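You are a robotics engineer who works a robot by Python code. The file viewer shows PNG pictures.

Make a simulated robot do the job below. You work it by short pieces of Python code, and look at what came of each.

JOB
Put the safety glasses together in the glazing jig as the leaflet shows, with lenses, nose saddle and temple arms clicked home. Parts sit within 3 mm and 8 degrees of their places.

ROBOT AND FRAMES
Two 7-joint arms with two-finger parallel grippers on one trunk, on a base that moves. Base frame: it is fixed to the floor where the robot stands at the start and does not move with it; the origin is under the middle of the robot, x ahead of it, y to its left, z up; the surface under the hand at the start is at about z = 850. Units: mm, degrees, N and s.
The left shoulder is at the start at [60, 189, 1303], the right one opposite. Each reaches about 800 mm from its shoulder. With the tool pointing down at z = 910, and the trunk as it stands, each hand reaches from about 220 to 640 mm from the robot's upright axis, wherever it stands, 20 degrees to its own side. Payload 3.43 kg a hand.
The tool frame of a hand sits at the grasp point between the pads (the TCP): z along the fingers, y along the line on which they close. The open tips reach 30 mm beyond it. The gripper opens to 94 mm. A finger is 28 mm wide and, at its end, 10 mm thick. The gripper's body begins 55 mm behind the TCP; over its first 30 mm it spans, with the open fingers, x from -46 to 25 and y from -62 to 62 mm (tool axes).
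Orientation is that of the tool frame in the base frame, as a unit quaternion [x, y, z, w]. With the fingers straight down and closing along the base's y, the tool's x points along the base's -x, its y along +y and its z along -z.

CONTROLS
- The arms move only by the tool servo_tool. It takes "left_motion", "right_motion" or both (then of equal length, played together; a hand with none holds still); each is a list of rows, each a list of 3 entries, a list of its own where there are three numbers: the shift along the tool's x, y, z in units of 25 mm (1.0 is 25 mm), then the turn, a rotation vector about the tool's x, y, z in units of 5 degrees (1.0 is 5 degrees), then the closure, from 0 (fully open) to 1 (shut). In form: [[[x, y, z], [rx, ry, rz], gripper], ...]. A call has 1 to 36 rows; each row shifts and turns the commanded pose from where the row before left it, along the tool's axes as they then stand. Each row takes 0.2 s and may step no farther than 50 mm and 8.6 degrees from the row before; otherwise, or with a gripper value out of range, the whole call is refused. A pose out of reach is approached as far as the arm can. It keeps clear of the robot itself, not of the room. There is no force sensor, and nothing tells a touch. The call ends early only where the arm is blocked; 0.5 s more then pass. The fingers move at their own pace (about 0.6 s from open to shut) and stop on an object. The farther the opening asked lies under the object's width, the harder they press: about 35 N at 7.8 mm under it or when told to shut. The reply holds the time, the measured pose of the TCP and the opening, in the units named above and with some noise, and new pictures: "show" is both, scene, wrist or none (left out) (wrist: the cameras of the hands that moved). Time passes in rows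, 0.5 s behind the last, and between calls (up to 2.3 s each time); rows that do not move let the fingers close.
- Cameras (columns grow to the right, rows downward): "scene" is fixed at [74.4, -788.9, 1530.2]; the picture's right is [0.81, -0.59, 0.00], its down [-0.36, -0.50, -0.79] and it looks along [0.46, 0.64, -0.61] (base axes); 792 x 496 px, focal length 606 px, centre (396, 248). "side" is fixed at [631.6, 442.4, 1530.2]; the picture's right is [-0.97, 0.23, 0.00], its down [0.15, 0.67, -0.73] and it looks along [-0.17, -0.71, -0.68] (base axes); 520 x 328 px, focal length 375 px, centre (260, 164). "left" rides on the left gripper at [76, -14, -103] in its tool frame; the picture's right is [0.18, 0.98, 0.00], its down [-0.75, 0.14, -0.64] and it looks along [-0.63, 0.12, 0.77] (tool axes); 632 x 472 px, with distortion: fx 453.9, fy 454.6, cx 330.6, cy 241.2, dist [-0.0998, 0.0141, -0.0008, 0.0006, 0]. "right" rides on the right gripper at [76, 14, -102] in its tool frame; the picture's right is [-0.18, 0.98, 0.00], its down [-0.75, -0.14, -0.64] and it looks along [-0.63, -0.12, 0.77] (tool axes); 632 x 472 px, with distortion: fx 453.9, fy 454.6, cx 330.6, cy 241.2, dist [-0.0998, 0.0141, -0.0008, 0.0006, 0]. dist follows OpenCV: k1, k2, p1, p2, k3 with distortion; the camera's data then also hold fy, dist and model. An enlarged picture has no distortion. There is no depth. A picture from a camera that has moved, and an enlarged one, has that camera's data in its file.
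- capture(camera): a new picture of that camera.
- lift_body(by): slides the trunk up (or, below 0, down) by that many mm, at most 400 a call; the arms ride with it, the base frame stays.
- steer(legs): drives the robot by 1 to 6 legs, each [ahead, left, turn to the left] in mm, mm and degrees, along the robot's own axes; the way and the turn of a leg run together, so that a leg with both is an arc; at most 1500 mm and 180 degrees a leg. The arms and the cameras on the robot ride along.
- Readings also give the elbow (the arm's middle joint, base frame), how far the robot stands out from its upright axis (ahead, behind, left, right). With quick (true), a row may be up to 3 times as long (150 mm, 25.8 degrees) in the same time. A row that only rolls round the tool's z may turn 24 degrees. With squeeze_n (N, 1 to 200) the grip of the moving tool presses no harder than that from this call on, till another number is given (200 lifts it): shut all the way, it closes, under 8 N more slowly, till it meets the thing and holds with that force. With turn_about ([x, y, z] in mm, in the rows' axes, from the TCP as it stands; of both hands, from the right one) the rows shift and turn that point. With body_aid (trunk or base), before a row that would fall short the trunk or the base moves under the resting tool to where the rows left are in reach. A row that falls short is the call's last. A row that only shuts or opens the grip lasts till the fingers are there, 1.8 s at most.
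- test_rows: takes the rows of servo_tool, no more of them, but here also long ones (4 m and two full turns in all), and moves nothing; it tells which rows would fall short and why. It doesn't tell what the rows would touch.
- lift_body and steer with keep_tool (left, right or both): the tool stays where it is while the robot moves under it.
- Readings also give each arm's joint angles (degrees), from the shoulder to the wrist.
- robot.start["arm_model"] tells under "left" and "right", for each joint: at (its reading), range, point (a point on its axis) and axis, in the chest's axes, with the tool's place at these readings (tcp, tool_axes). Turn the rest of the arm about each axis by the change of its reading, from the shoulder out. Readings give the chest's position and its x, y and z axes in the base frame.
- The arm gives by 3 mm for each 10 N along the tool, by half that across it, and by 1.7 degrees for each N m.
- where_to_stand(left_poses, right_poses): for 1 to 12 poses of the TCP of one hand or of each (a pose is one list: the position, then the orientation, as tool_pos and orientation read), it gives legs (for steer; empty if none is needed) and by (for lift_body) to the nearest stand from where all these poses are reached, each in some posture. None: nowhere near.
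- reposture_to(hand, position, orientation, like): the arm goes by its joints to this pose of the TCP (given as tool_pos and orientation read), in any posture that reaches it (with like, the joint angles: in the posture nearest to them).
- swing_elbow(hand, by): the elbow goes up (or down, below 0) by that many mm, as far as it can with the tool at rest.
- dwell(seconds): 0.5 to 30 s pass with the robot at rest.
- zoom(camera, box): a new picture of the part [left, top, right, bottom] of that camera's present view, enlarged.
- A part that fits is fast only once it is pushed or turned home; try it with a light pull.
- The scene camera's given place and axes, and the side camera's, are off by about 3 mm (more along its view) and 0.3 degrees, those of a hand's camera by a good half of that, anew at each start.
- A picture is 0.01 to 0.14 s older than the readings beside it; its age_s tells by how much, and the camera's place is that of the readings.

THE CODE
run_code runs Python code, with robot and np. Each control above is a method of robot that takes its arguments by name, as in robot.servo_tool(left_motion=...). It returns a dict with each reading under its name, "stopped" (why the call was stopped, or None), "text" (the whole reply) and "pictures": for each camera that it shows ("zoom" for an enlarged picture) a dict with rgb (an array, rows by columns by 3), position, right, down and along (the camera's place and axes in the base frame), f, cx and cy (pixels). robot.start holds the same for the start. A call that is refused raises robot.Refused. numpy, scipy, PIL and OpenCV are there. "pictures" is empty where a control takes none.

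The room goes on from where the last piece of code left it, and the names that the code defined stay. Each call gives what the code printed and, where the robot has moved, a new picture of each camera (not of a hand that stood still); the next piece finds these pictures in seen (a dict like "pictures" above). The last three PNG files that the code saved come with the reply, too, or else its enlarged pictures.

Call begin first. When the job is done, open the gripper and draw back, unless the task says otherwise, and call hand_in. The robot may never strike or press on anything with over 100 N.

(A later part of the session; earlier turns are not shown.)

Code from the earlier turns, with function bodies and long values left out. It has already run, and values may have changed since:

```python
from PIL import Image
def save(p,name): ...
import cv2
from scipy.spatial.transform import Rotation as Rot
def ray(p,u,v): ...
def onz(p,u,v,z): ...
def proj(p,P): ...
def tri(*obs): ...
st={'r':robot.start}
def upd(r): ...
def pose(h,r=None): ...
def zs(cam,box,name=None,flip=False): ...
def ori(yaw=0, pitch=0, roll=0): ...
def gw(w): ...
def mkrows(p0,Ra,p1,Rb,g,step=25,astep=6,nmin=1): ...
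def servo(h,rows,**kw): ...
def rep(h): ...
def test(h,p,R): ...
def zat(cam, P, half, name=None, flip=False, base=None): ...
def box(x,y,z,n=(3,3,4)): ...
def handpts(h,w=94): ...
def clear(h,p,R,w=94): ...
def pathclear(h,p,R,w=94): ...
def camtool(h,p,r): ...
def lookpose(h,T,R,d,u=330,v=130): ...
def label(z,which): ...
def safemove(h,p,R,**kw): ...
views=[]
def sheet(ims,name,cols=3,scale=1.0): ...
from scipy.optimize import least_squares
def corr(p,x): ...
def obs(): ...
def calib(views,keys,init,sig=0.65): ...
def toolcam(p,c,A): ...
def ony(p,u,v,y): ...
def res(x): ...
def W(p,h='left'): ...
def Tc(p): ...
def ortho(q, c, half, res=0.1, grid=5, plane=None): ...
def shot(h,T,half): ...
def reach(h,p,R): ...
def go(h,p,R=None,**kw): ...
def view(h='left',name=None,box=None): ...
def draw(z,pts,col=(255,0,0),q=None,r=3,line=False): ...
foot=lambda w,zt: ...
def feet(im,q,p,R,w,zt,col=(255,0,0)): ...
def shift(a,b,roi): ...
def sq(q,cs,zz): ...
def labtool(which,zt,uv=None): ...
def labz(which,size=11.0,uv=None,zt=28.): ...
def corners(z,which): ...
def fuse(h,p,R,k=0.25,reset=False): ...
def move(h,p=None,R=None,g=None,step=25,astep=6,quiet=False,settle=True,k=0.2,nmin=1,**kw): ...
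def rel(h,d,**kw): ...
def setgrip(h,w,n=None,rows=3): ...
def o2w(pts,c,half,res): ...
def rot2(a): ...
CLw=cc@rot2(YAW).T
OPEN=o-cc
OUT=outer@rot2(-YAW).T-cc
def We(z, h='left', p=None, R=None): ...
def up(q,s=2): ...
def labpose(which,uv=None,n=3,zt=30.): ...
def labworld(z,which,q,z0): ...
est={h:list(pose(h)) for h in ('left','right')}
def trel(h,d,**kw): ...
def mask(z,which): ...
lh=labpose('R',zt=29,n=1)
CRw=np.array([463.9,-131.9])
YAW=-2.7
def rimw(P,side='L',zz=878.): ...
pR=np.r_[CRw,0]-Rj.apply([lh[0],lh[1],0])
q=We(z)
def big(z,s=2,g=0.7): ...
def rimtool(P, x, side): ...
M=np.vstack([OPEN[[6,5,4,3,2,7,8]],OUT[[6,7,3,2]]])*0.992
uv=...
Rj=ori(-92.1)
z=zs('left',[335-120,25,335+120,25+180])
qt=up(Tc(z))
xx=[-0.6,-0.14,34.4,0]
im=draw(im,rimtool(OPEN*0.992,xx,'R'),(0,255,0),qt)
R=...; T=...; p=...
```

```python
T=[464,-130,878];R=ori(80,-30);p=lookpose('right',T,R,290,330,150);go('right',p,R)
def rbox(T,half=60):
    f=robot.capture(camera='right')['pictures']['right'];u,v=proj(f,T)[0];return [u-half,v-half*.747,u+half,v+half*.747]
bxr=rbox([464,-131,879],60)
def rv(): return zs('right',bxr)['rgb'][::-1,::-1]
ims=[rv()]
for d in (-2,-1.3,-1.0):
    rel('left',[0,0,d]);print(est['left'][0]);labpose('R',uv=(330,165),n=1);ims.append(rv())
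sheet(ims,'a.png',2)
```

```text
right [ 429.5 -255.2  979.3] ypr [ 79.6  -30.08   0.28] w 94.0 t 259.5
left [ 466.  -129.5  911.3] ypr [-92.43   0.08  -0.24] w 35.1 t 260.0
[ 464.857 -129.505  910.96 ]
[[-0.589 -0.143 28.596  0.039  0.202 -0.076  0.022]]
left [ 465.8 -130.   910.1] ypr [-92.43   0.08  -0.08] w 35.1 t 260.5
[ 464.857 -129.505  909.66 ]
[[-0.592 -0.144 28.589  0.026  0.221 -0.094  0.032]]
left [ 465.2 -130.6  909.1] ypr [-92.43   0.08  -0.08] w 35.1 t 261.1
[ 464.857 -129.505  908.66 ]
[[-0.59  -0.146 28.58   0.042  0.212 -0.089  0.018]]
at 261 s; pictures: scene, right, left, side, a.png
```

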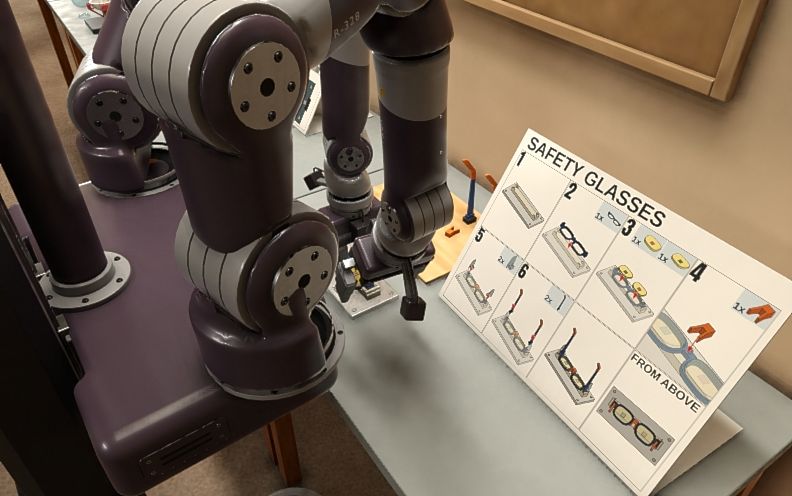

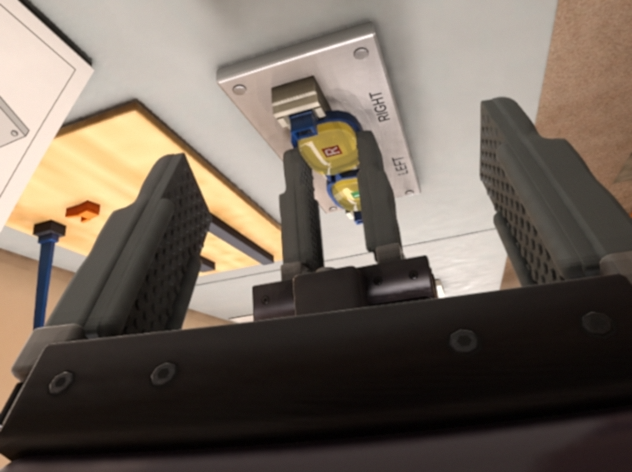

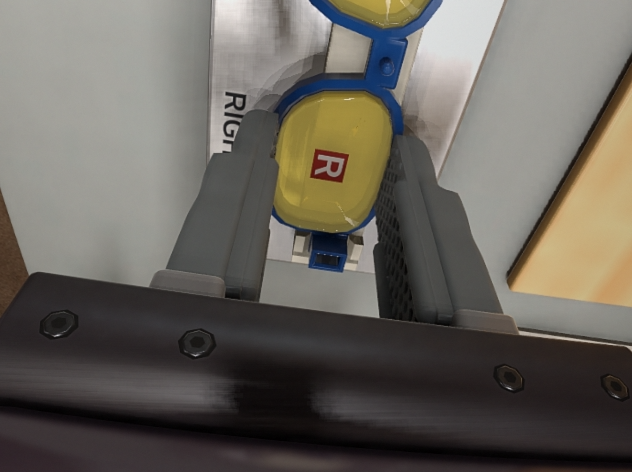

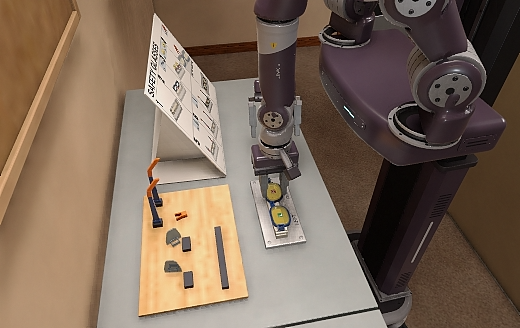

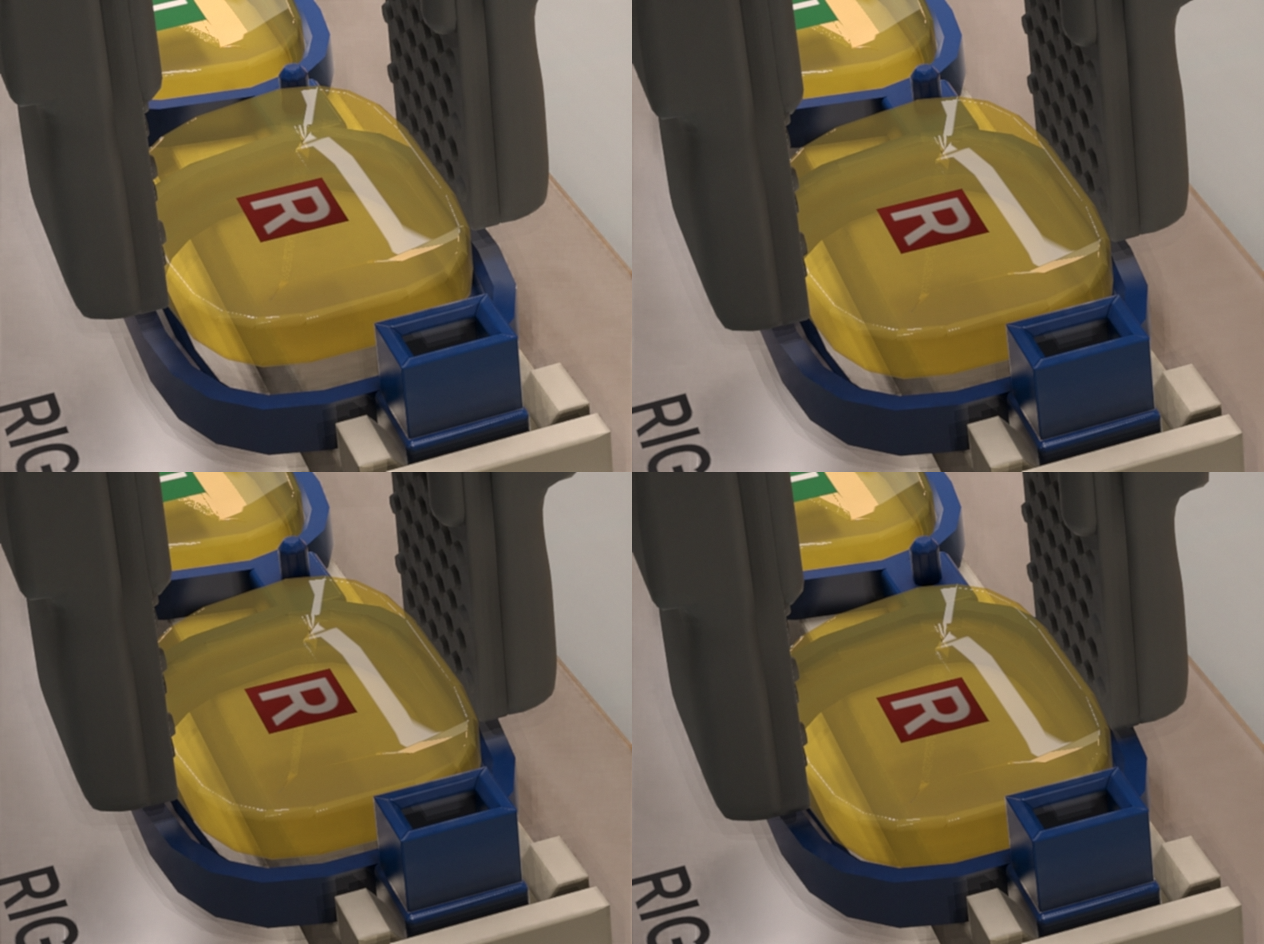

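```python
ref=ims[-1];ims=[]
for d in (-1,-1,-1,-1):
    rel('left',[0,0,d]);print(est['left'][0]);labpose('R',uv=(330,165),n=1);ims.append(rv())
    print('  label',shift(ref,ims[-1],(240,195,365,280)),'socket',shift(ref,ims[-1],(380,330,520,420)))
    if len(ims)>1 and abs(shift(ims[-2],ims[-1],(240,195,365,290))[1])<1.5: break
sheet(ims,'a.png',2)
```

```text
left [ 465.3 -128.1  907.3] ypr [-92.43   0.08  -0.08] w 35.1 t 261.7
[ 464.857 -129.505  907.66 ]
[[-0.581 -0.144 28.575  0.047  0.22  -0.079  0.038]]
  label [-4.21  5.75  0.99] socket [-2.83 -2.19  0.97]
left [ 465.3 -128.1  907.3] ypr [-92.11   0.08  -0.08] w 35.0 t 262.1
[ 464.857 -129.505  906.66 ]
[[-0.588 -0.144 28.587  0.039  0.217 -0.083  0.025]]
  label [-0.79  5.58  0.99] socket [ 0.53 -3.07  0.96]
at 262 s; pictures: scene, side, a.png
```

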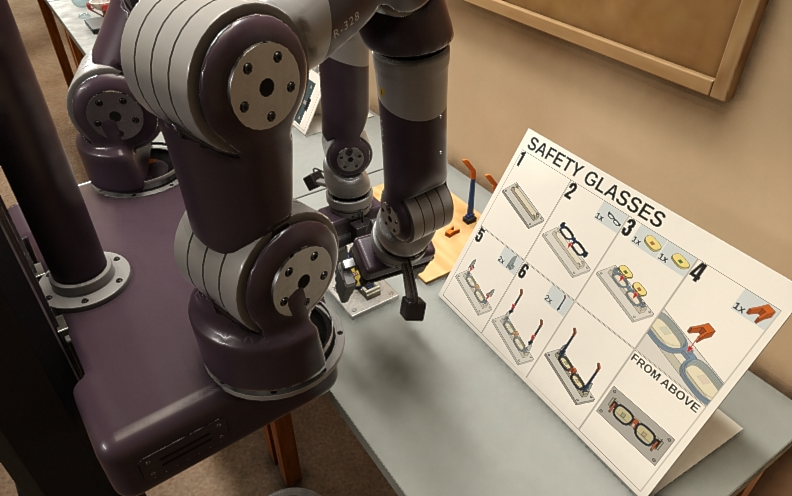

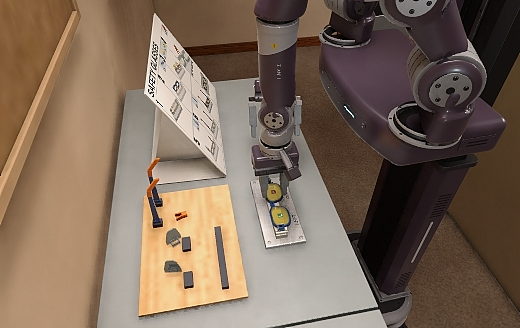

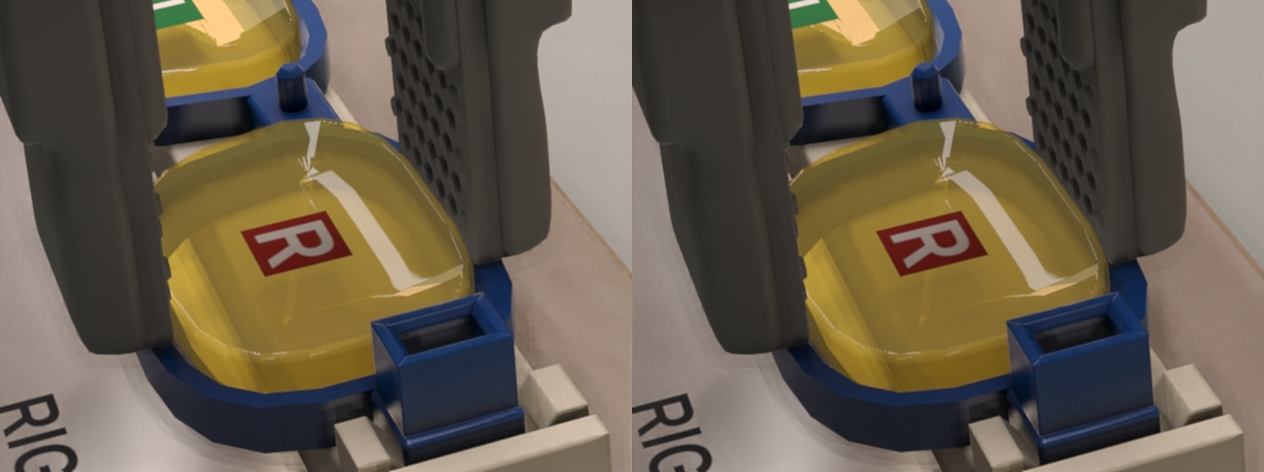

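```python
rel('left',[0,0,1.8])
setgrip('left',44,None,4)
ims=[rv()]
rel('left',[0,0,10],step=5)
x=labpose('R',zt=39,n=1);ims.append(rv())
setgrip('left',0,20,4)
p0=est['left'][0]+[1.2,0,0]
for zt in (911,908,905,902):
    move('left',[p0[0],p0[1],zt],Rj,k=0,step=4)
ims.append(rv())
move('left',[p0[0]-1.2,p0[1],918],Rj,k=0,step=6)
setgrip('left',43,None,4)
x=labpose('R',zt=39,n=1);ims.append(rv());print(est['left'][0])
sheet(ims,'a.png',2)
```

```text
left [ 465.7 -127.8  907.5] ypr [-91.94  -0.08  -0.08] w 35.1 t 262.6
left [ 465.2 -128.2  907.7] ypr [-91.94  -0.    -0.16] w 44.1 t 263.8
left [ 465.  -129.8  918.1] ypr [-91.94  -0.    -0.16] w 44.1 t 264.9
[[ 0.148 -0.059 39.381 -0.169 -0.247  0.027  0.017]]
left [ 465.  -129.7  917.7] ypr [-91.94  -0.08  -0.08] w 0.2 t 267.2
left [ 466.8 -130.1  911.3] ypr [-91.94  -0.08  -0.08] w 0.2 t 268.0
  deviation left [ 0.5 -0.6  3.2] [-0.08 -0.08  0.01]
left [ 466.6 -130.1  911.2] ypr [-92.11  -0.08   0.08] w 0.2 t 268.5
  deviation left [ 0.5 -0.6  6.2] [0.   0.   0.01]
left [ 466.6 -130.1  911.2] ypr [-92.11   0.     0.  ] w 0.2 t 269.3
  deviation left [ 0.5 -0.7  9.1] [-0.08  0.08  0.01]
left [ 466.6 -130.2  911.1] ypr [-92.11   0.08   0.08] w 0.2 t 269.7
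left [ 463.6 -130.8  918.9] ypr [-92.11   0.     0.  ] w 0.2 t 270.6
left [ 464.7 -129.3  917.4] ypr [-91.94   0.08  -0.24] w 43.0 t 271.8
[[-0.128  0.41  39.197 -0.205 -0.241 -0.014  0.059]]
[ 464.857 -129.505  918.   ]
at 272 s; pictures: scene, left, side, a.png
```

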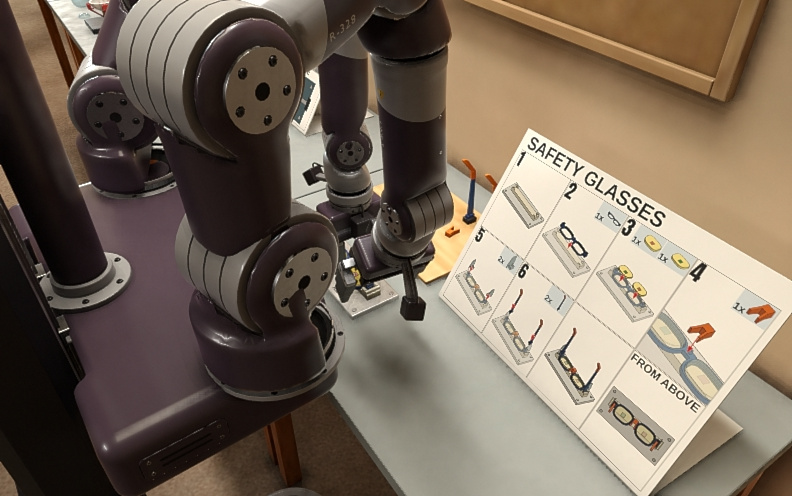

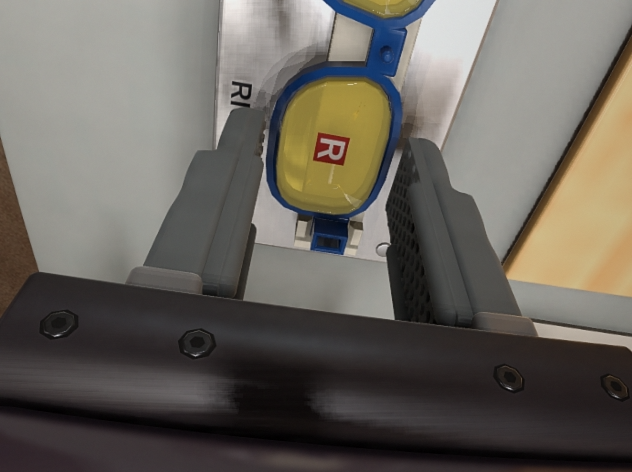

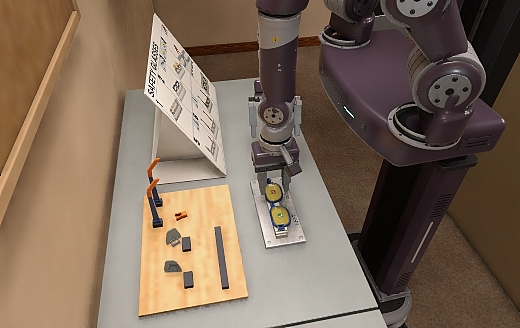

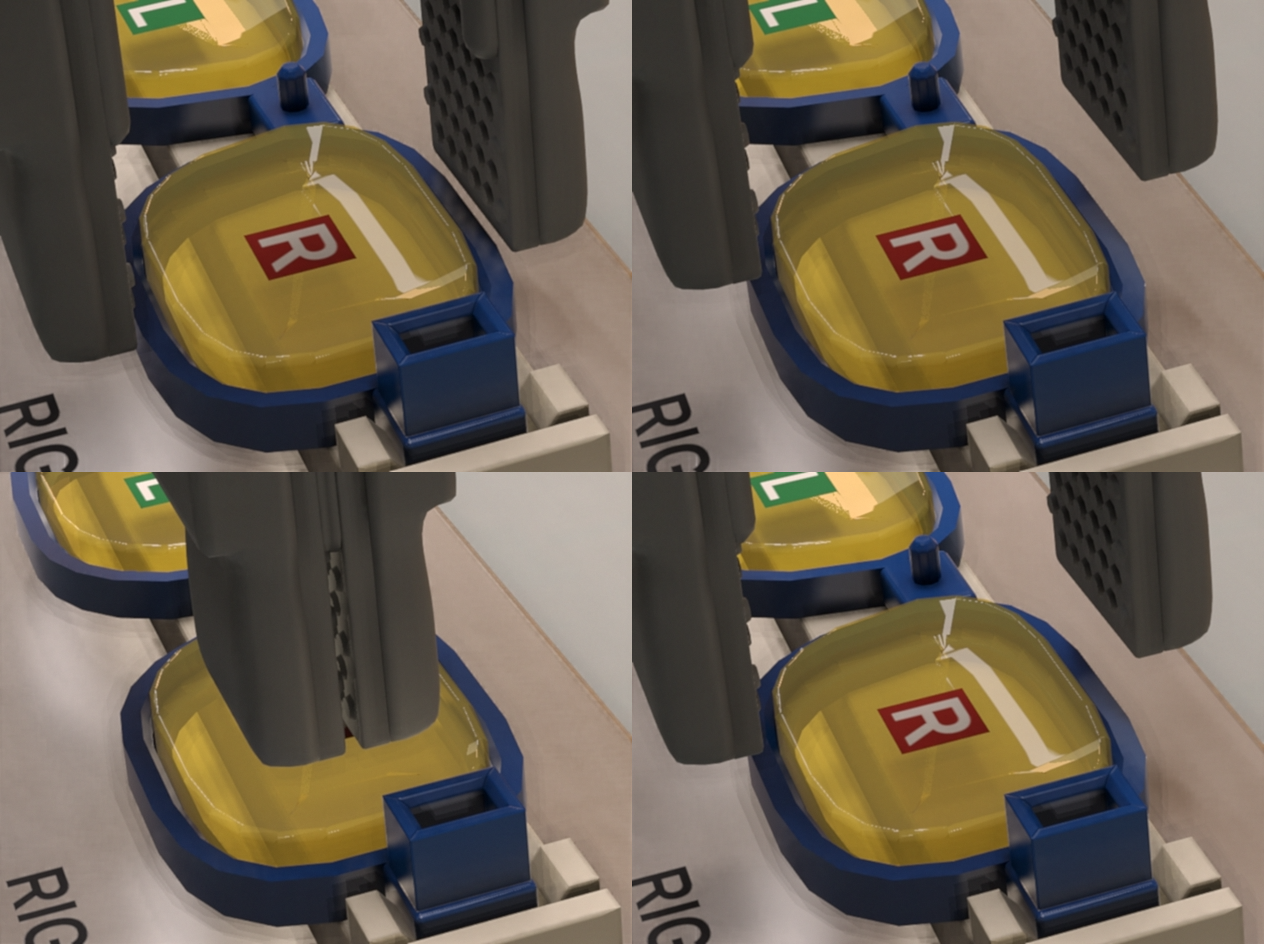

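```python
trel('left',[x[0],x[1],x[2]-32],step=4);x=labpose('R',zt=32,n=1)
trel('left',[0,x[1],x[2]-29.9]);x=labpose('R',zt=30,n=1)
setgrip('left',0,10,5);ims=[rv()];a0=zs('left',[335-120,25,335+120,25+180])['rgb']
rel('left',[0,0,2.8]);ims.append(rv());a1=zs('left',[335-120,25,335+120,25+180])['rgb']
print('label',shift(ims[0],ims[1],(240,205,365,290)),'socket',shift(ims[0],ims[1],(380,300,500,370)),'peg',shift(ims[0],ims[1],(265,55,320,112)))
rel('left',[0,0,-2.5])
setgrip('left',43,None,4);ims.append(rv())
rel('left',[0,0,40],step=12);ims.append(rv())
sheet(ims,'a.png',2)
```

```text
left [ 466.  -128.8  911.8] ypr [-91.94   0.08  -0.24] w 43.0 t 272.5
[[-0.225 -0.643 33.311 -0.275 -0.06  -0.035  0.003]]
left [ 464.4 -129.7  909. ] ypr [-91.94   0.08  -0.24] w 43.0 t 273.0
[[-0.027 -0.043 29.882 -0.241 -0.3    0.001  0.006]]
left [ 464.2 -129.7  908.7] ypr [-91.94   0.     0.  ] w 34.9 t 274.8
left [ 466.4 -129.6  910.5] ypr [-91.94  -0.08   0.08] w 34.9 t 275.3
label [ -1.78 -11.59   0.98] socket [ -1.64 -12.8    0.99] peg [ -2.02 -10.42   0.99]
left [ 465.1 -129.1  908. ] ypr [-91.94  -0.08   0.08] w 35.3 t 275.8
left [ 465.6 -130.   908.4] ypr [-91.94  -0.08   0.08] w 43.3 t 277.0
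left [ 464.4 -128.4  950.2] ypr [-91.94  -0.08   0.08] w 43.3 t 278.4
at 278 s; pictures: scene, left, side, a.png
```

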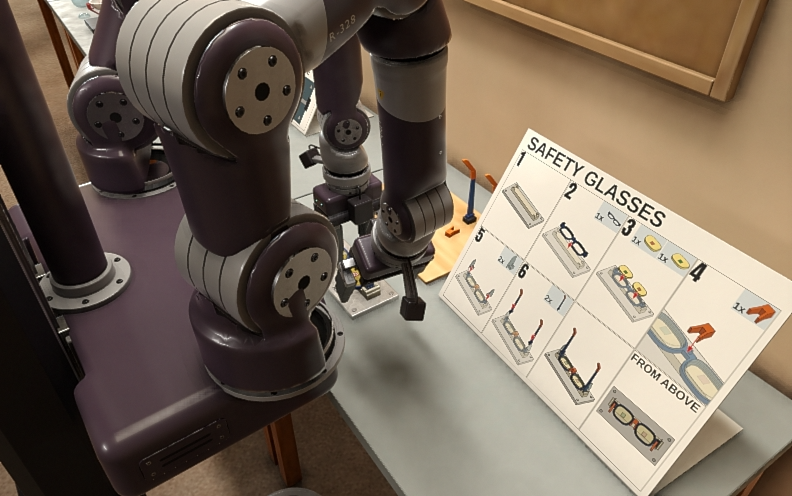

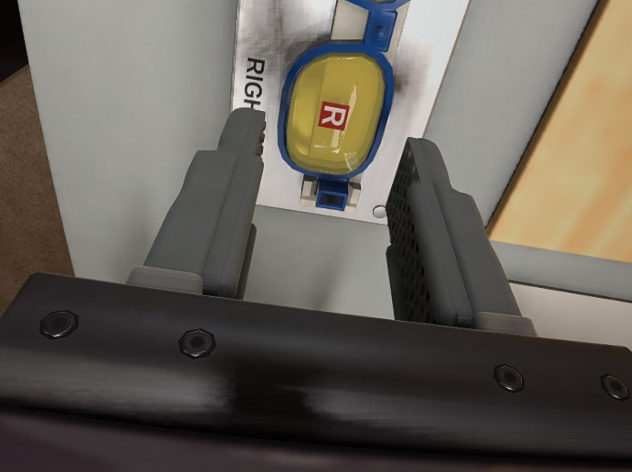

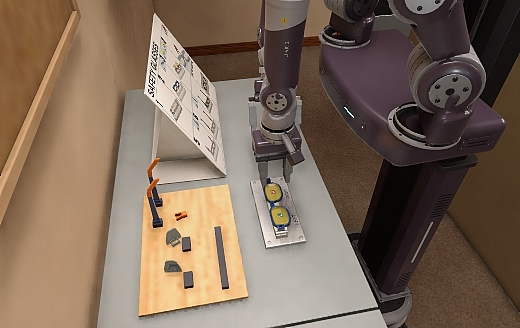

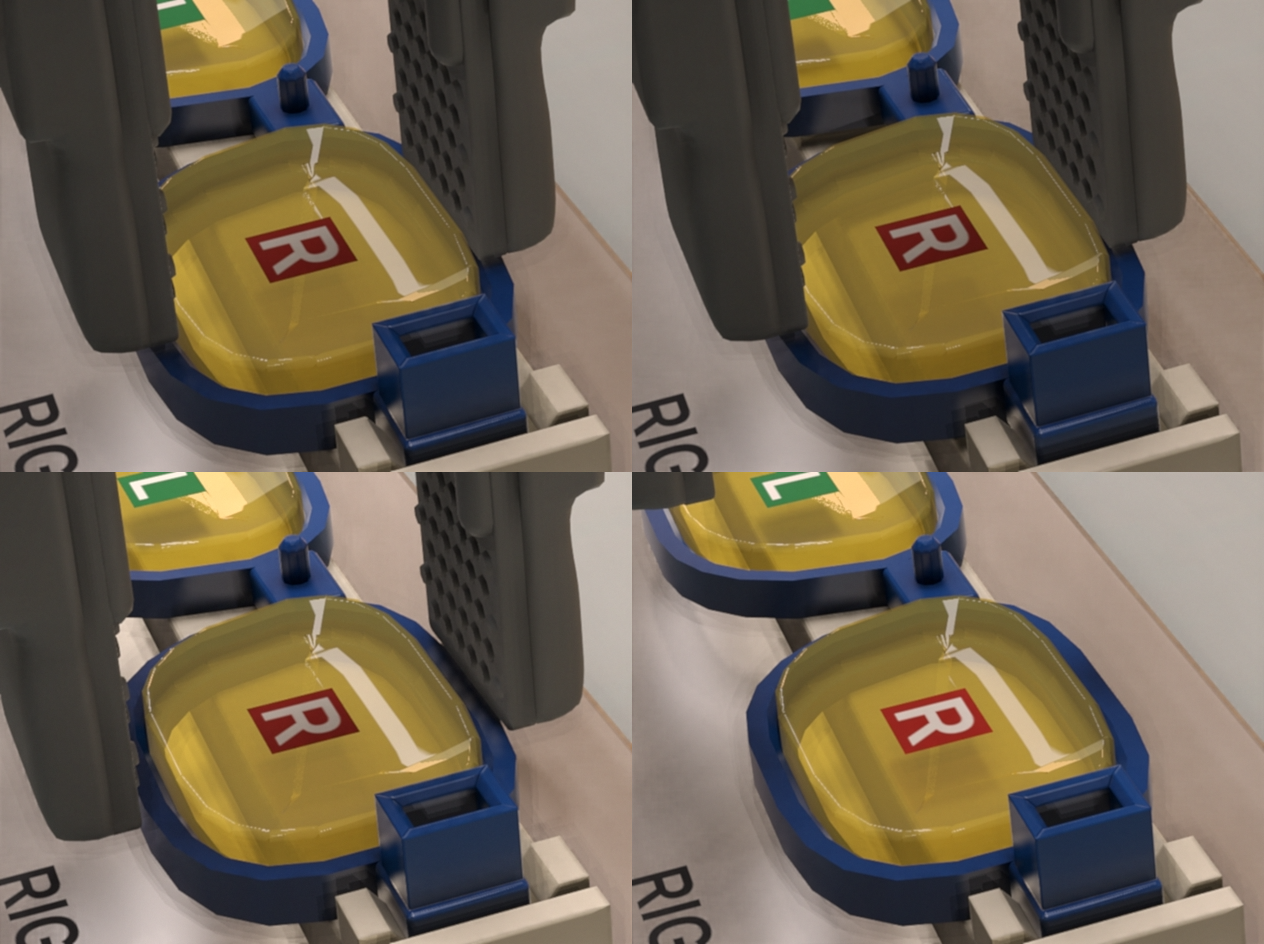

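```python
go('left',[560,-110,960],Rj,g=gw(70))
TS=np.array([686,-120,865.]);SV=[]
for (y,pi,d,v) in [(-80,-15,185,150),(-10,-25,200,170),(-10,0,180,90)]:
    R=ori(y,pi);p=lookpose('left',TS,R,d,330,v);print(p,clear('left',p,R,70),reach('left',p,R))
```

```text
left [ 559.2 -108.3  959.2] ypr [-91.94   0.     0.  ] w 70.4 t 279.7
[680.28  -95.281 919.876] {'temple': 0.0, 'leaf': 98.3, 'zmin': 887.3} (True, 'every row is in reach')
[ 634.833 -115.014  916.657] {'temple': 47.1, 'leaf': 52.8, 'zmin': 883.6} (True, 'every row is in reach')
[ 698.125 -119.345  929.583] {'temple': 0.0, 'leaf': 43.6, 'zmin': 899.6} (True, 'every row is in reach')
at 280 s; pictures: scene, left, side
```

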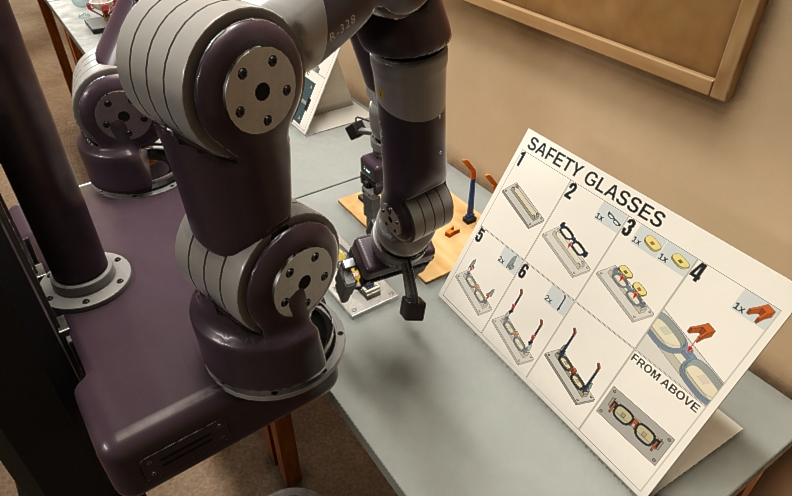

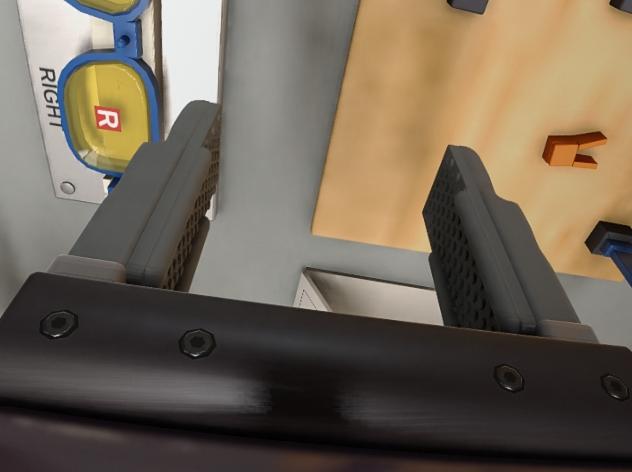

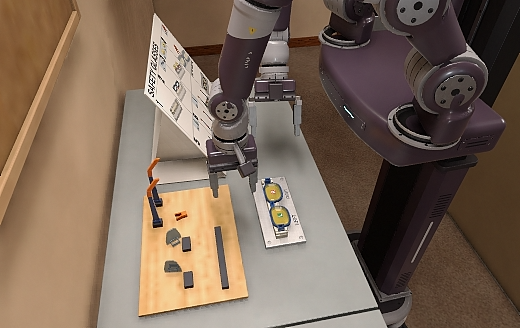

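```python
SV=[];SF=[]
for (y,pi,d,v) in [(-45,-25,200,130),(-10,-25,200,170),(-5,-8,200,150)]:
    R=ori(y,pi);p=lookpose('left',TS,R,d,330,v);print(p,clear('left',p,R,70))
    go('left',p,R)
    SV.append(shot('left',TS,55));SF.append(zs('left',[100,40,520,353]))
sheet([z['rgb'][::-1,::-1] for z in SV]+[SF[1]['rgb'][::-1,::-1]],'a.png',2)
```

```text
[655.797 -91.58  930.184] {'temple': 21.9, 'leaf': 85.6, 'zmin': 897.1}
left [656.9 -91.6 932. ] ypr [-44.83 -25.23   0.04] w 70.4 t 282.1
[ 634.833 -115.014  916.657] {'temple': 47.1, 'leaf': 52.8, 'zmin': 883.6}
left [ 633.4 -114.2  917.2] ypr [-10.02 -24.95  -0.37] w 70.4 t 283.7
[ 658.578 -120.233  934.607] {'temple': 11.9, 'leaf': 46.7, 'zmin': 903.0}
Traceback (most recent call last):
  File "code74", line 5, in <module>
    go('left',p,R)
    ~~^^^^^^^^^^^^
  File "code22", line 10, in go
    ok,t=reach(h,p,R);assert ok,t
                             ^^
AssertionError: left hand would fall short: row 2, 3 (row 2: the arm can't take that pose from this posture; short by 4.0 mm and 2.0 degrees; another posture of the arm reaches the last pose; with body_aid the robot looks for a place from which the rows are in reach)
at 284 s; pictures: scene, left, side, 730_zoom.png, 734_zoom.png, 735_zoom.png
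```

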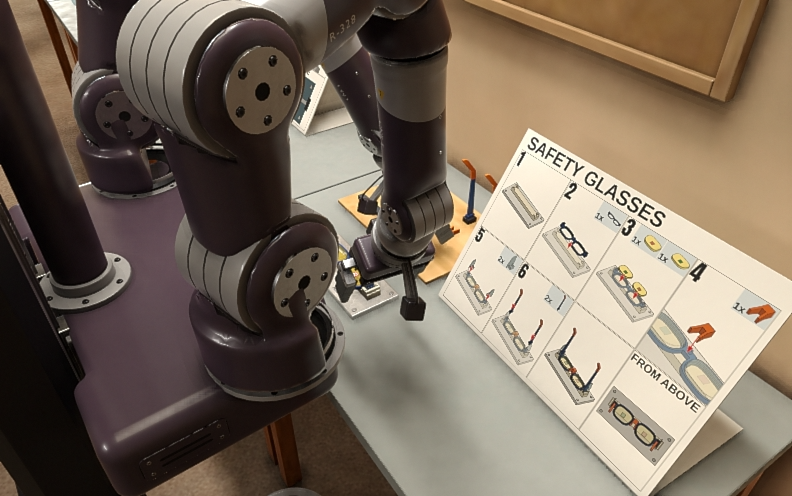

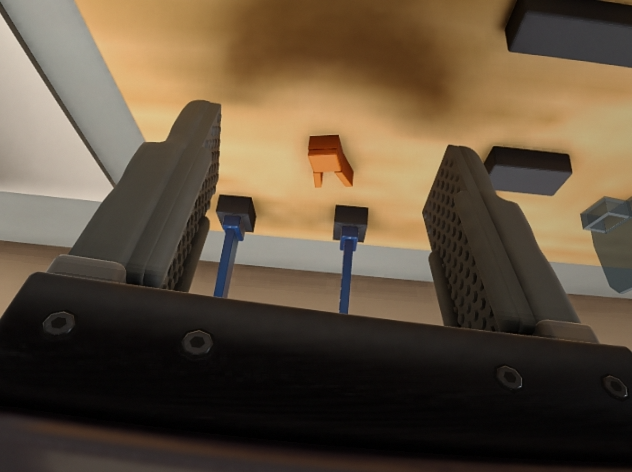

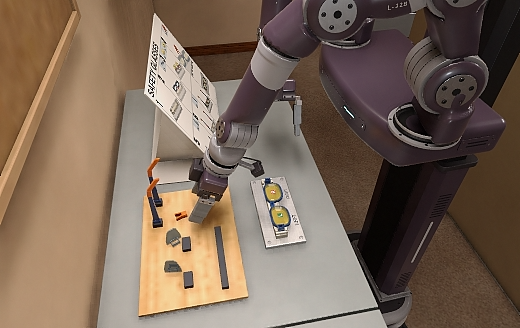

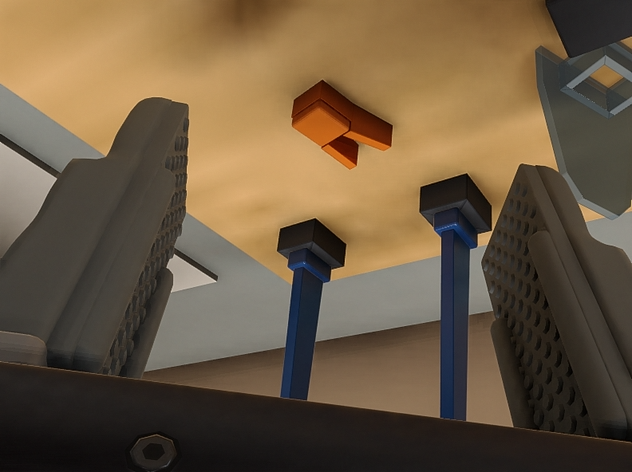

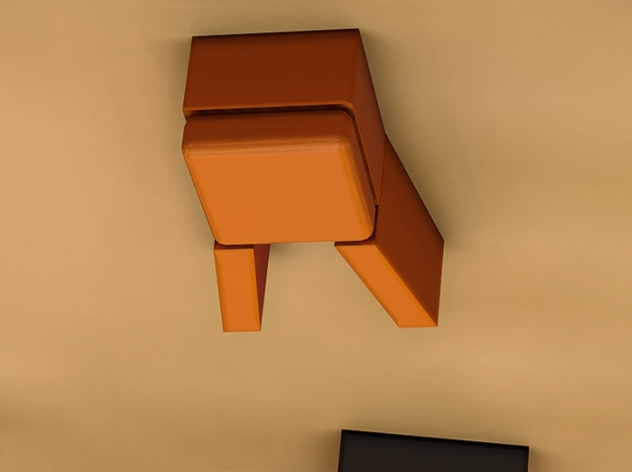

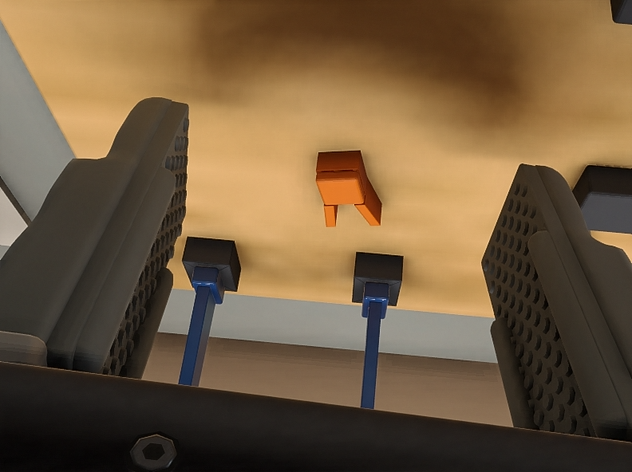

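```python
q1=W(SV[1]);q0=W(SV[0]);print(st['r']['left_joint angles'])
ZT=859.
b=np.array([onz(q1,*uv,ZT) for uv in [(192,37),(359,29),(386,134),(443,240)]]);print('bottom',b)
def height(q,P,uv):
    o,d=ray(q,*uv);t=((P[:2]-o[:2])@d[:2])/(d[:2]@d[:2]);return (o+t*d)
print('body top',height(q1,b[0],(183,107)),height(q1,b[1],(354,101)),'cap',height(q1,b[0],(182,152)),'leg',height(q1,b[3],(438,326)))
top=[ortho(W(views[1]['full']),[688,-118,869],20,0.08),ortho(q0,[688,-118,869],20,0.08),ortho(q1,[688,-118,869],20,0.08)]
sheet(top+[SV[0]['rgb'][::-1,::-1]],'a.png',2)
qa,qb=W(SF[0]),W(SF[1])
for a,b_ in [((466,174),(403,256)),((420,186),(355,252)),((317,218),(235,240)),((280,227),(187,237))]: print(*tri((qa,*a),(qb,*b_)))
```

```text
[-12.7, 14.5, 76.5, 63.8, 109.0, -0.7, -106.7]
bottom [[ 670.699 -129.335  859.   ]
 [ 668.615 -117.353  859.   ]
 [ 680.616 -115.22   859.   ]
 [ 693.969 -110.438  859.   ]]
body top [ 670.702 -129.315  865.18 ] [ 668.622 -117.21   865.268] cap [ 670.746 -128.975  869.001] leg [ 693.97  -110.31   867.051]
[ 723.985 -101.72   860.158] [0.2, 0.2]
[ 723.975 -118.654  859.485] [0.21, 0.21]
[ 723.371 -162.018  858.829] [0.18, 0.18]
[ 721.722 -178.751  859.384] [0.36, 0.36]
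at 284 s; pictures: a.png
```

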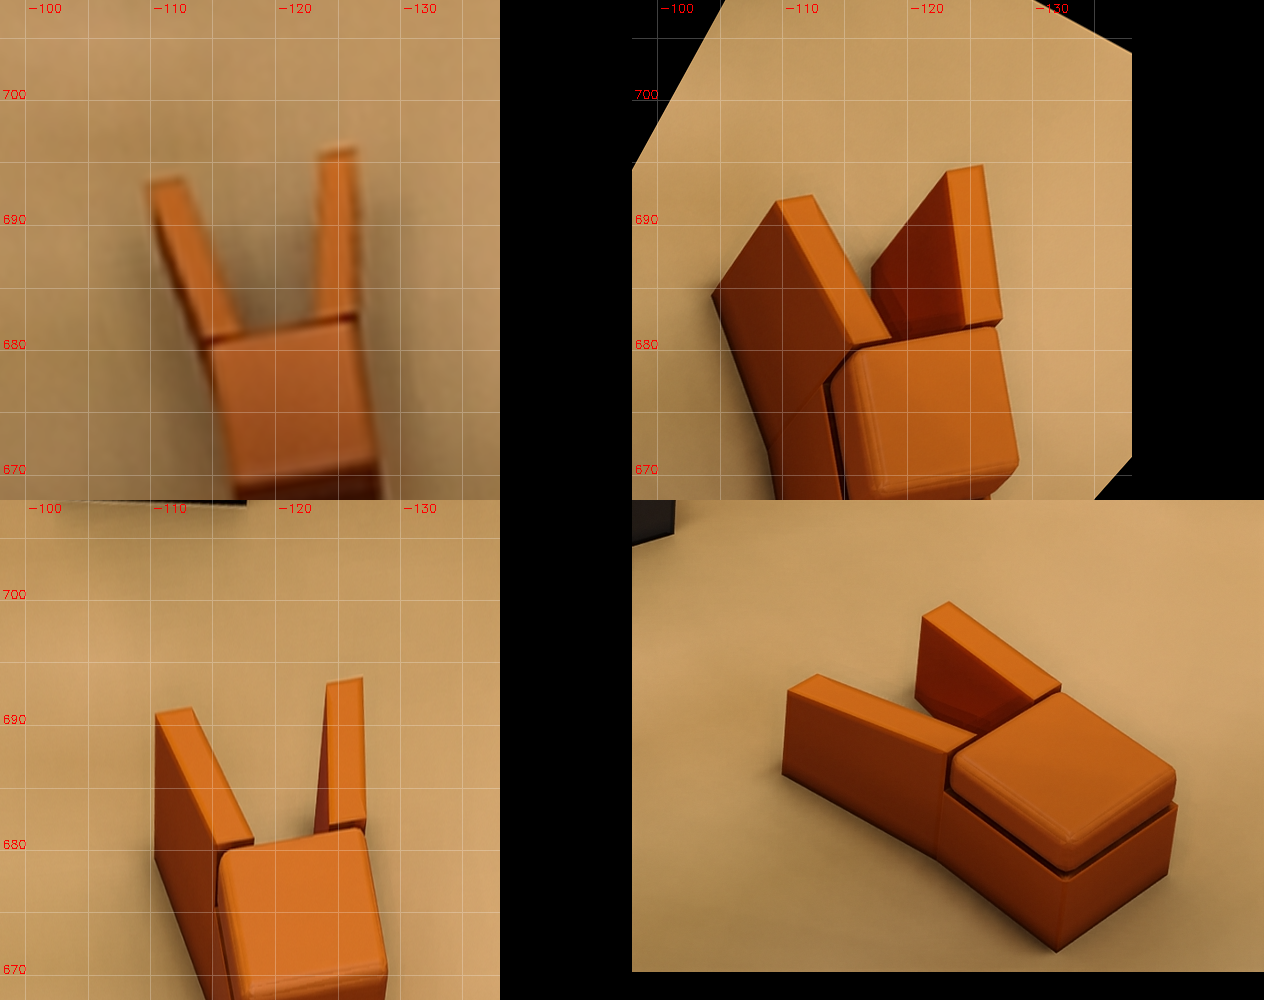

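```python
go('left',[590,-100,985],est['left'][1]);print(st['r']['left_joint angles'])
Rs=ori(10,-10)
print(reach('left',[610,-110,985],Rs))
```

```text
left [591.7 -98.9 986. ] ypr [-10.12 -24.96  -0.46] w 70.4 t 285.2
[-11.5, -2.5, 70.6, 86.9, 106.2, -0.1, -105.2]
(True, 'every row is in reach')
at 285 s; pictures: scene, left, side
```

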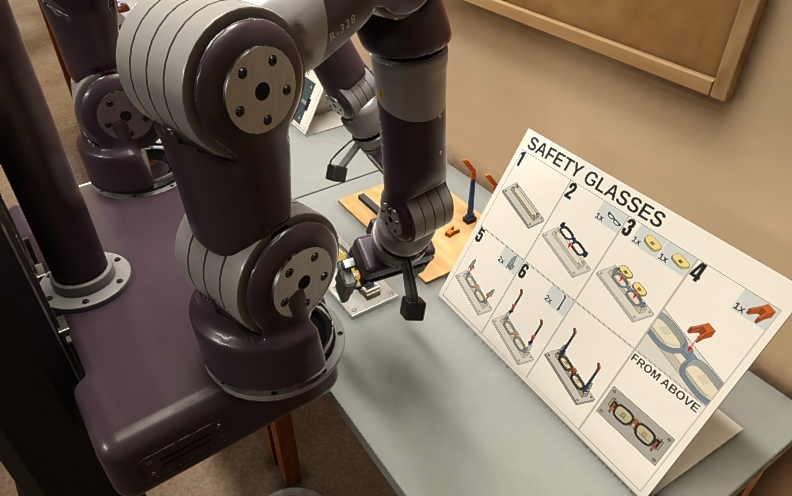

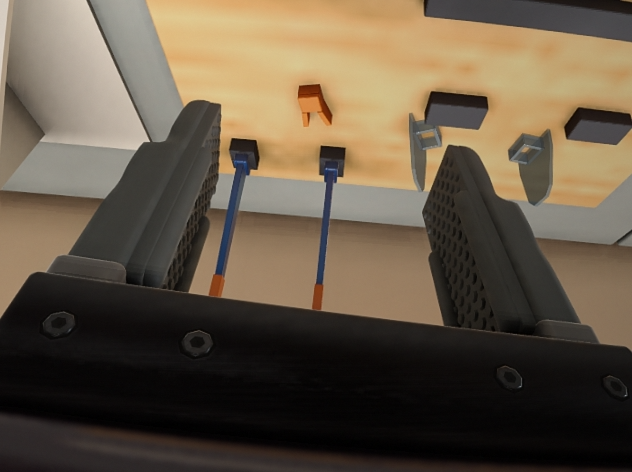

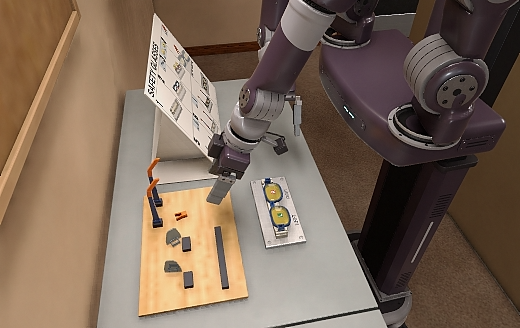

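```python
go('left',[595,-105,985],ori(-12,-12),astep=3);print(st['r']['left_joint angles'])
go('left',[605,-120,970],Rs,astep=4,g=gw(24));print(st['r']['left_joint angles'])
SC=np.array([675.65,-122.3,859.6])
ax=np.array([np.cos(np.radians(10)),np.sin(np.radians(10)),0])
far=SC+5.0*ax+[0,0,6.9]
pS=far-Rs.apply([-14,0,30]);print(pS,clear('left',pS,Rs,24),reach('left',pS,Rs))
Pp=Rs.apply(handpts('left',24))+pS;print(Pp[(Pp[:,2]>940)&(Pp[:,2]<1030)][:,0].max())
zt=zs('scene',[440,145,520,235],'a.png');zt2=zs('side',[130,145,200,235],'b.png')
```

```text
left [ 594.6 -103.9  984.3] ypr [-11.77 -11.65   0.05] w 70.4 t 288.7
[-12.2, 26.0, 35.8, 98.6, -1.1, 7.8, 1.1]
left [ 605.3 -120.7  969.5] ypr [  9.89 -10.04   0.17] w 42.8 t 290.5
[-16.2, 27.5, 41.2, 88.2, -17.8, 14.8, 42.8]
[ 661.866 -124.731  893.613] {'temple': 1.8, 'leaf': 38.4, 'zmin': 861.6} (True, 'every row is in reach')
708.1867479769782
at 291 s; pictures: scene, left, side, a.png, b.png
```

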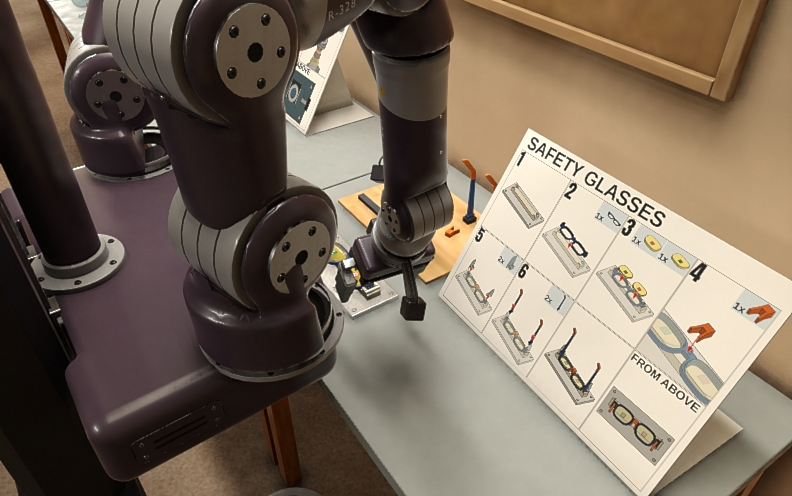

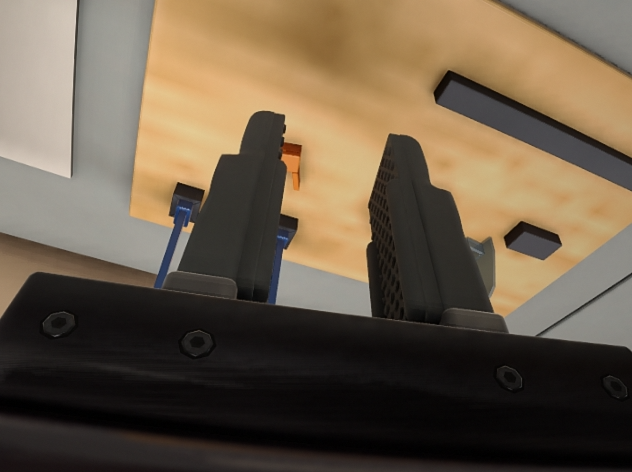

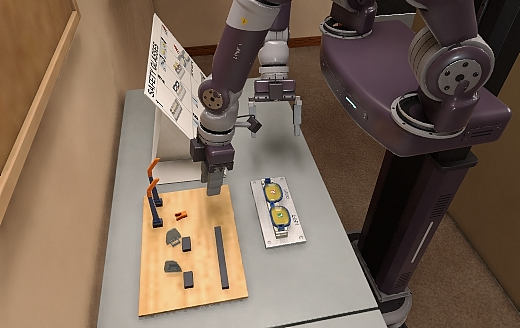

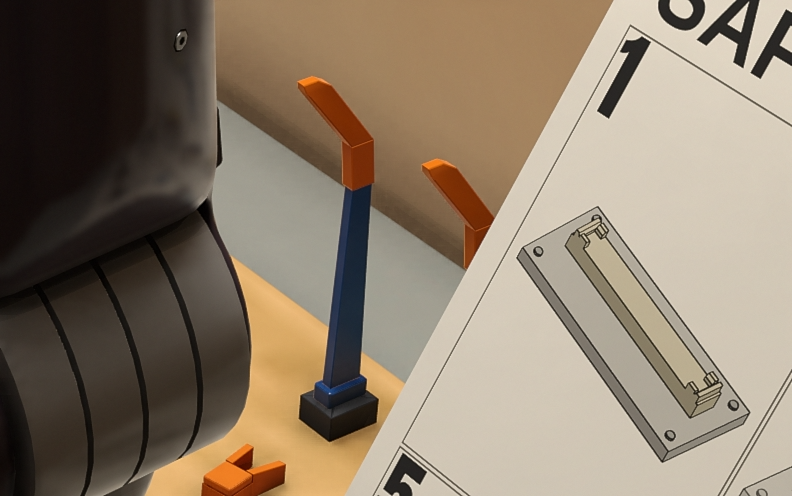

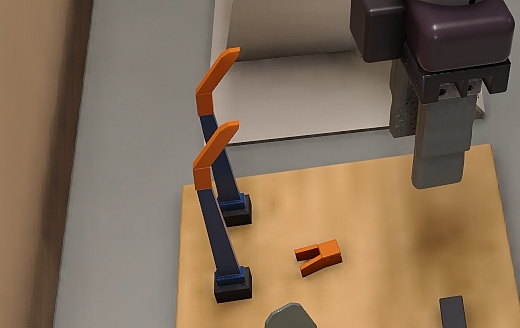

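```python
def saddle_edges(C,yaw):
    Rz=Rot.from_euler('z',yaw,degrees=True);L=[]
    sqr=lambda a,z:[[-a,-a,z],[-a,a,z],[a,a,z],[a,-a,z]]
    L+=[sqr(6.1,0),sqr(6.1,6.2),sqr(5.6,10)]
    for s in (1,-1): L.append([[6.1,s*6.1,10],[19.2,s*8.5,8],[19.2,s*5.5,8],[6.1,s*3.1,10]])
    return [Rz.apply(np.array(l,float))+C for l in L]
def overlay(z,q,edges,s=2,col=(0,255,0),im=None):
    im=big(z,s) if im is None else im
    for e in edges: im=draw(im,e,col,up(q,s),line=True)
    return im
tz=Rs.apply([0,0,1])
go('left',pS-45*tz,Rs,chk=False,step=15)
move('left',pS-14*tz,Rs,step=8)
z=zat('left',SC+[3,0,5],60)
Image.fromarray(overlay(z,We(z),saddle_edges(SC,10))).save('a.png')
zs('side',[130,120,240,235],'b.png');
```

```text
left [ 654.9 -127.2  939.2] ypr [  9.92 -10.13  -0.07] w 24.9 t 293.0
left [ 658.9 -125.6  907.7] ypr [ 10.16 -10.12  -0.21] w 25.2 t 294.6
at 295 s; pictures: scene, left, side, a.png, b.png
```

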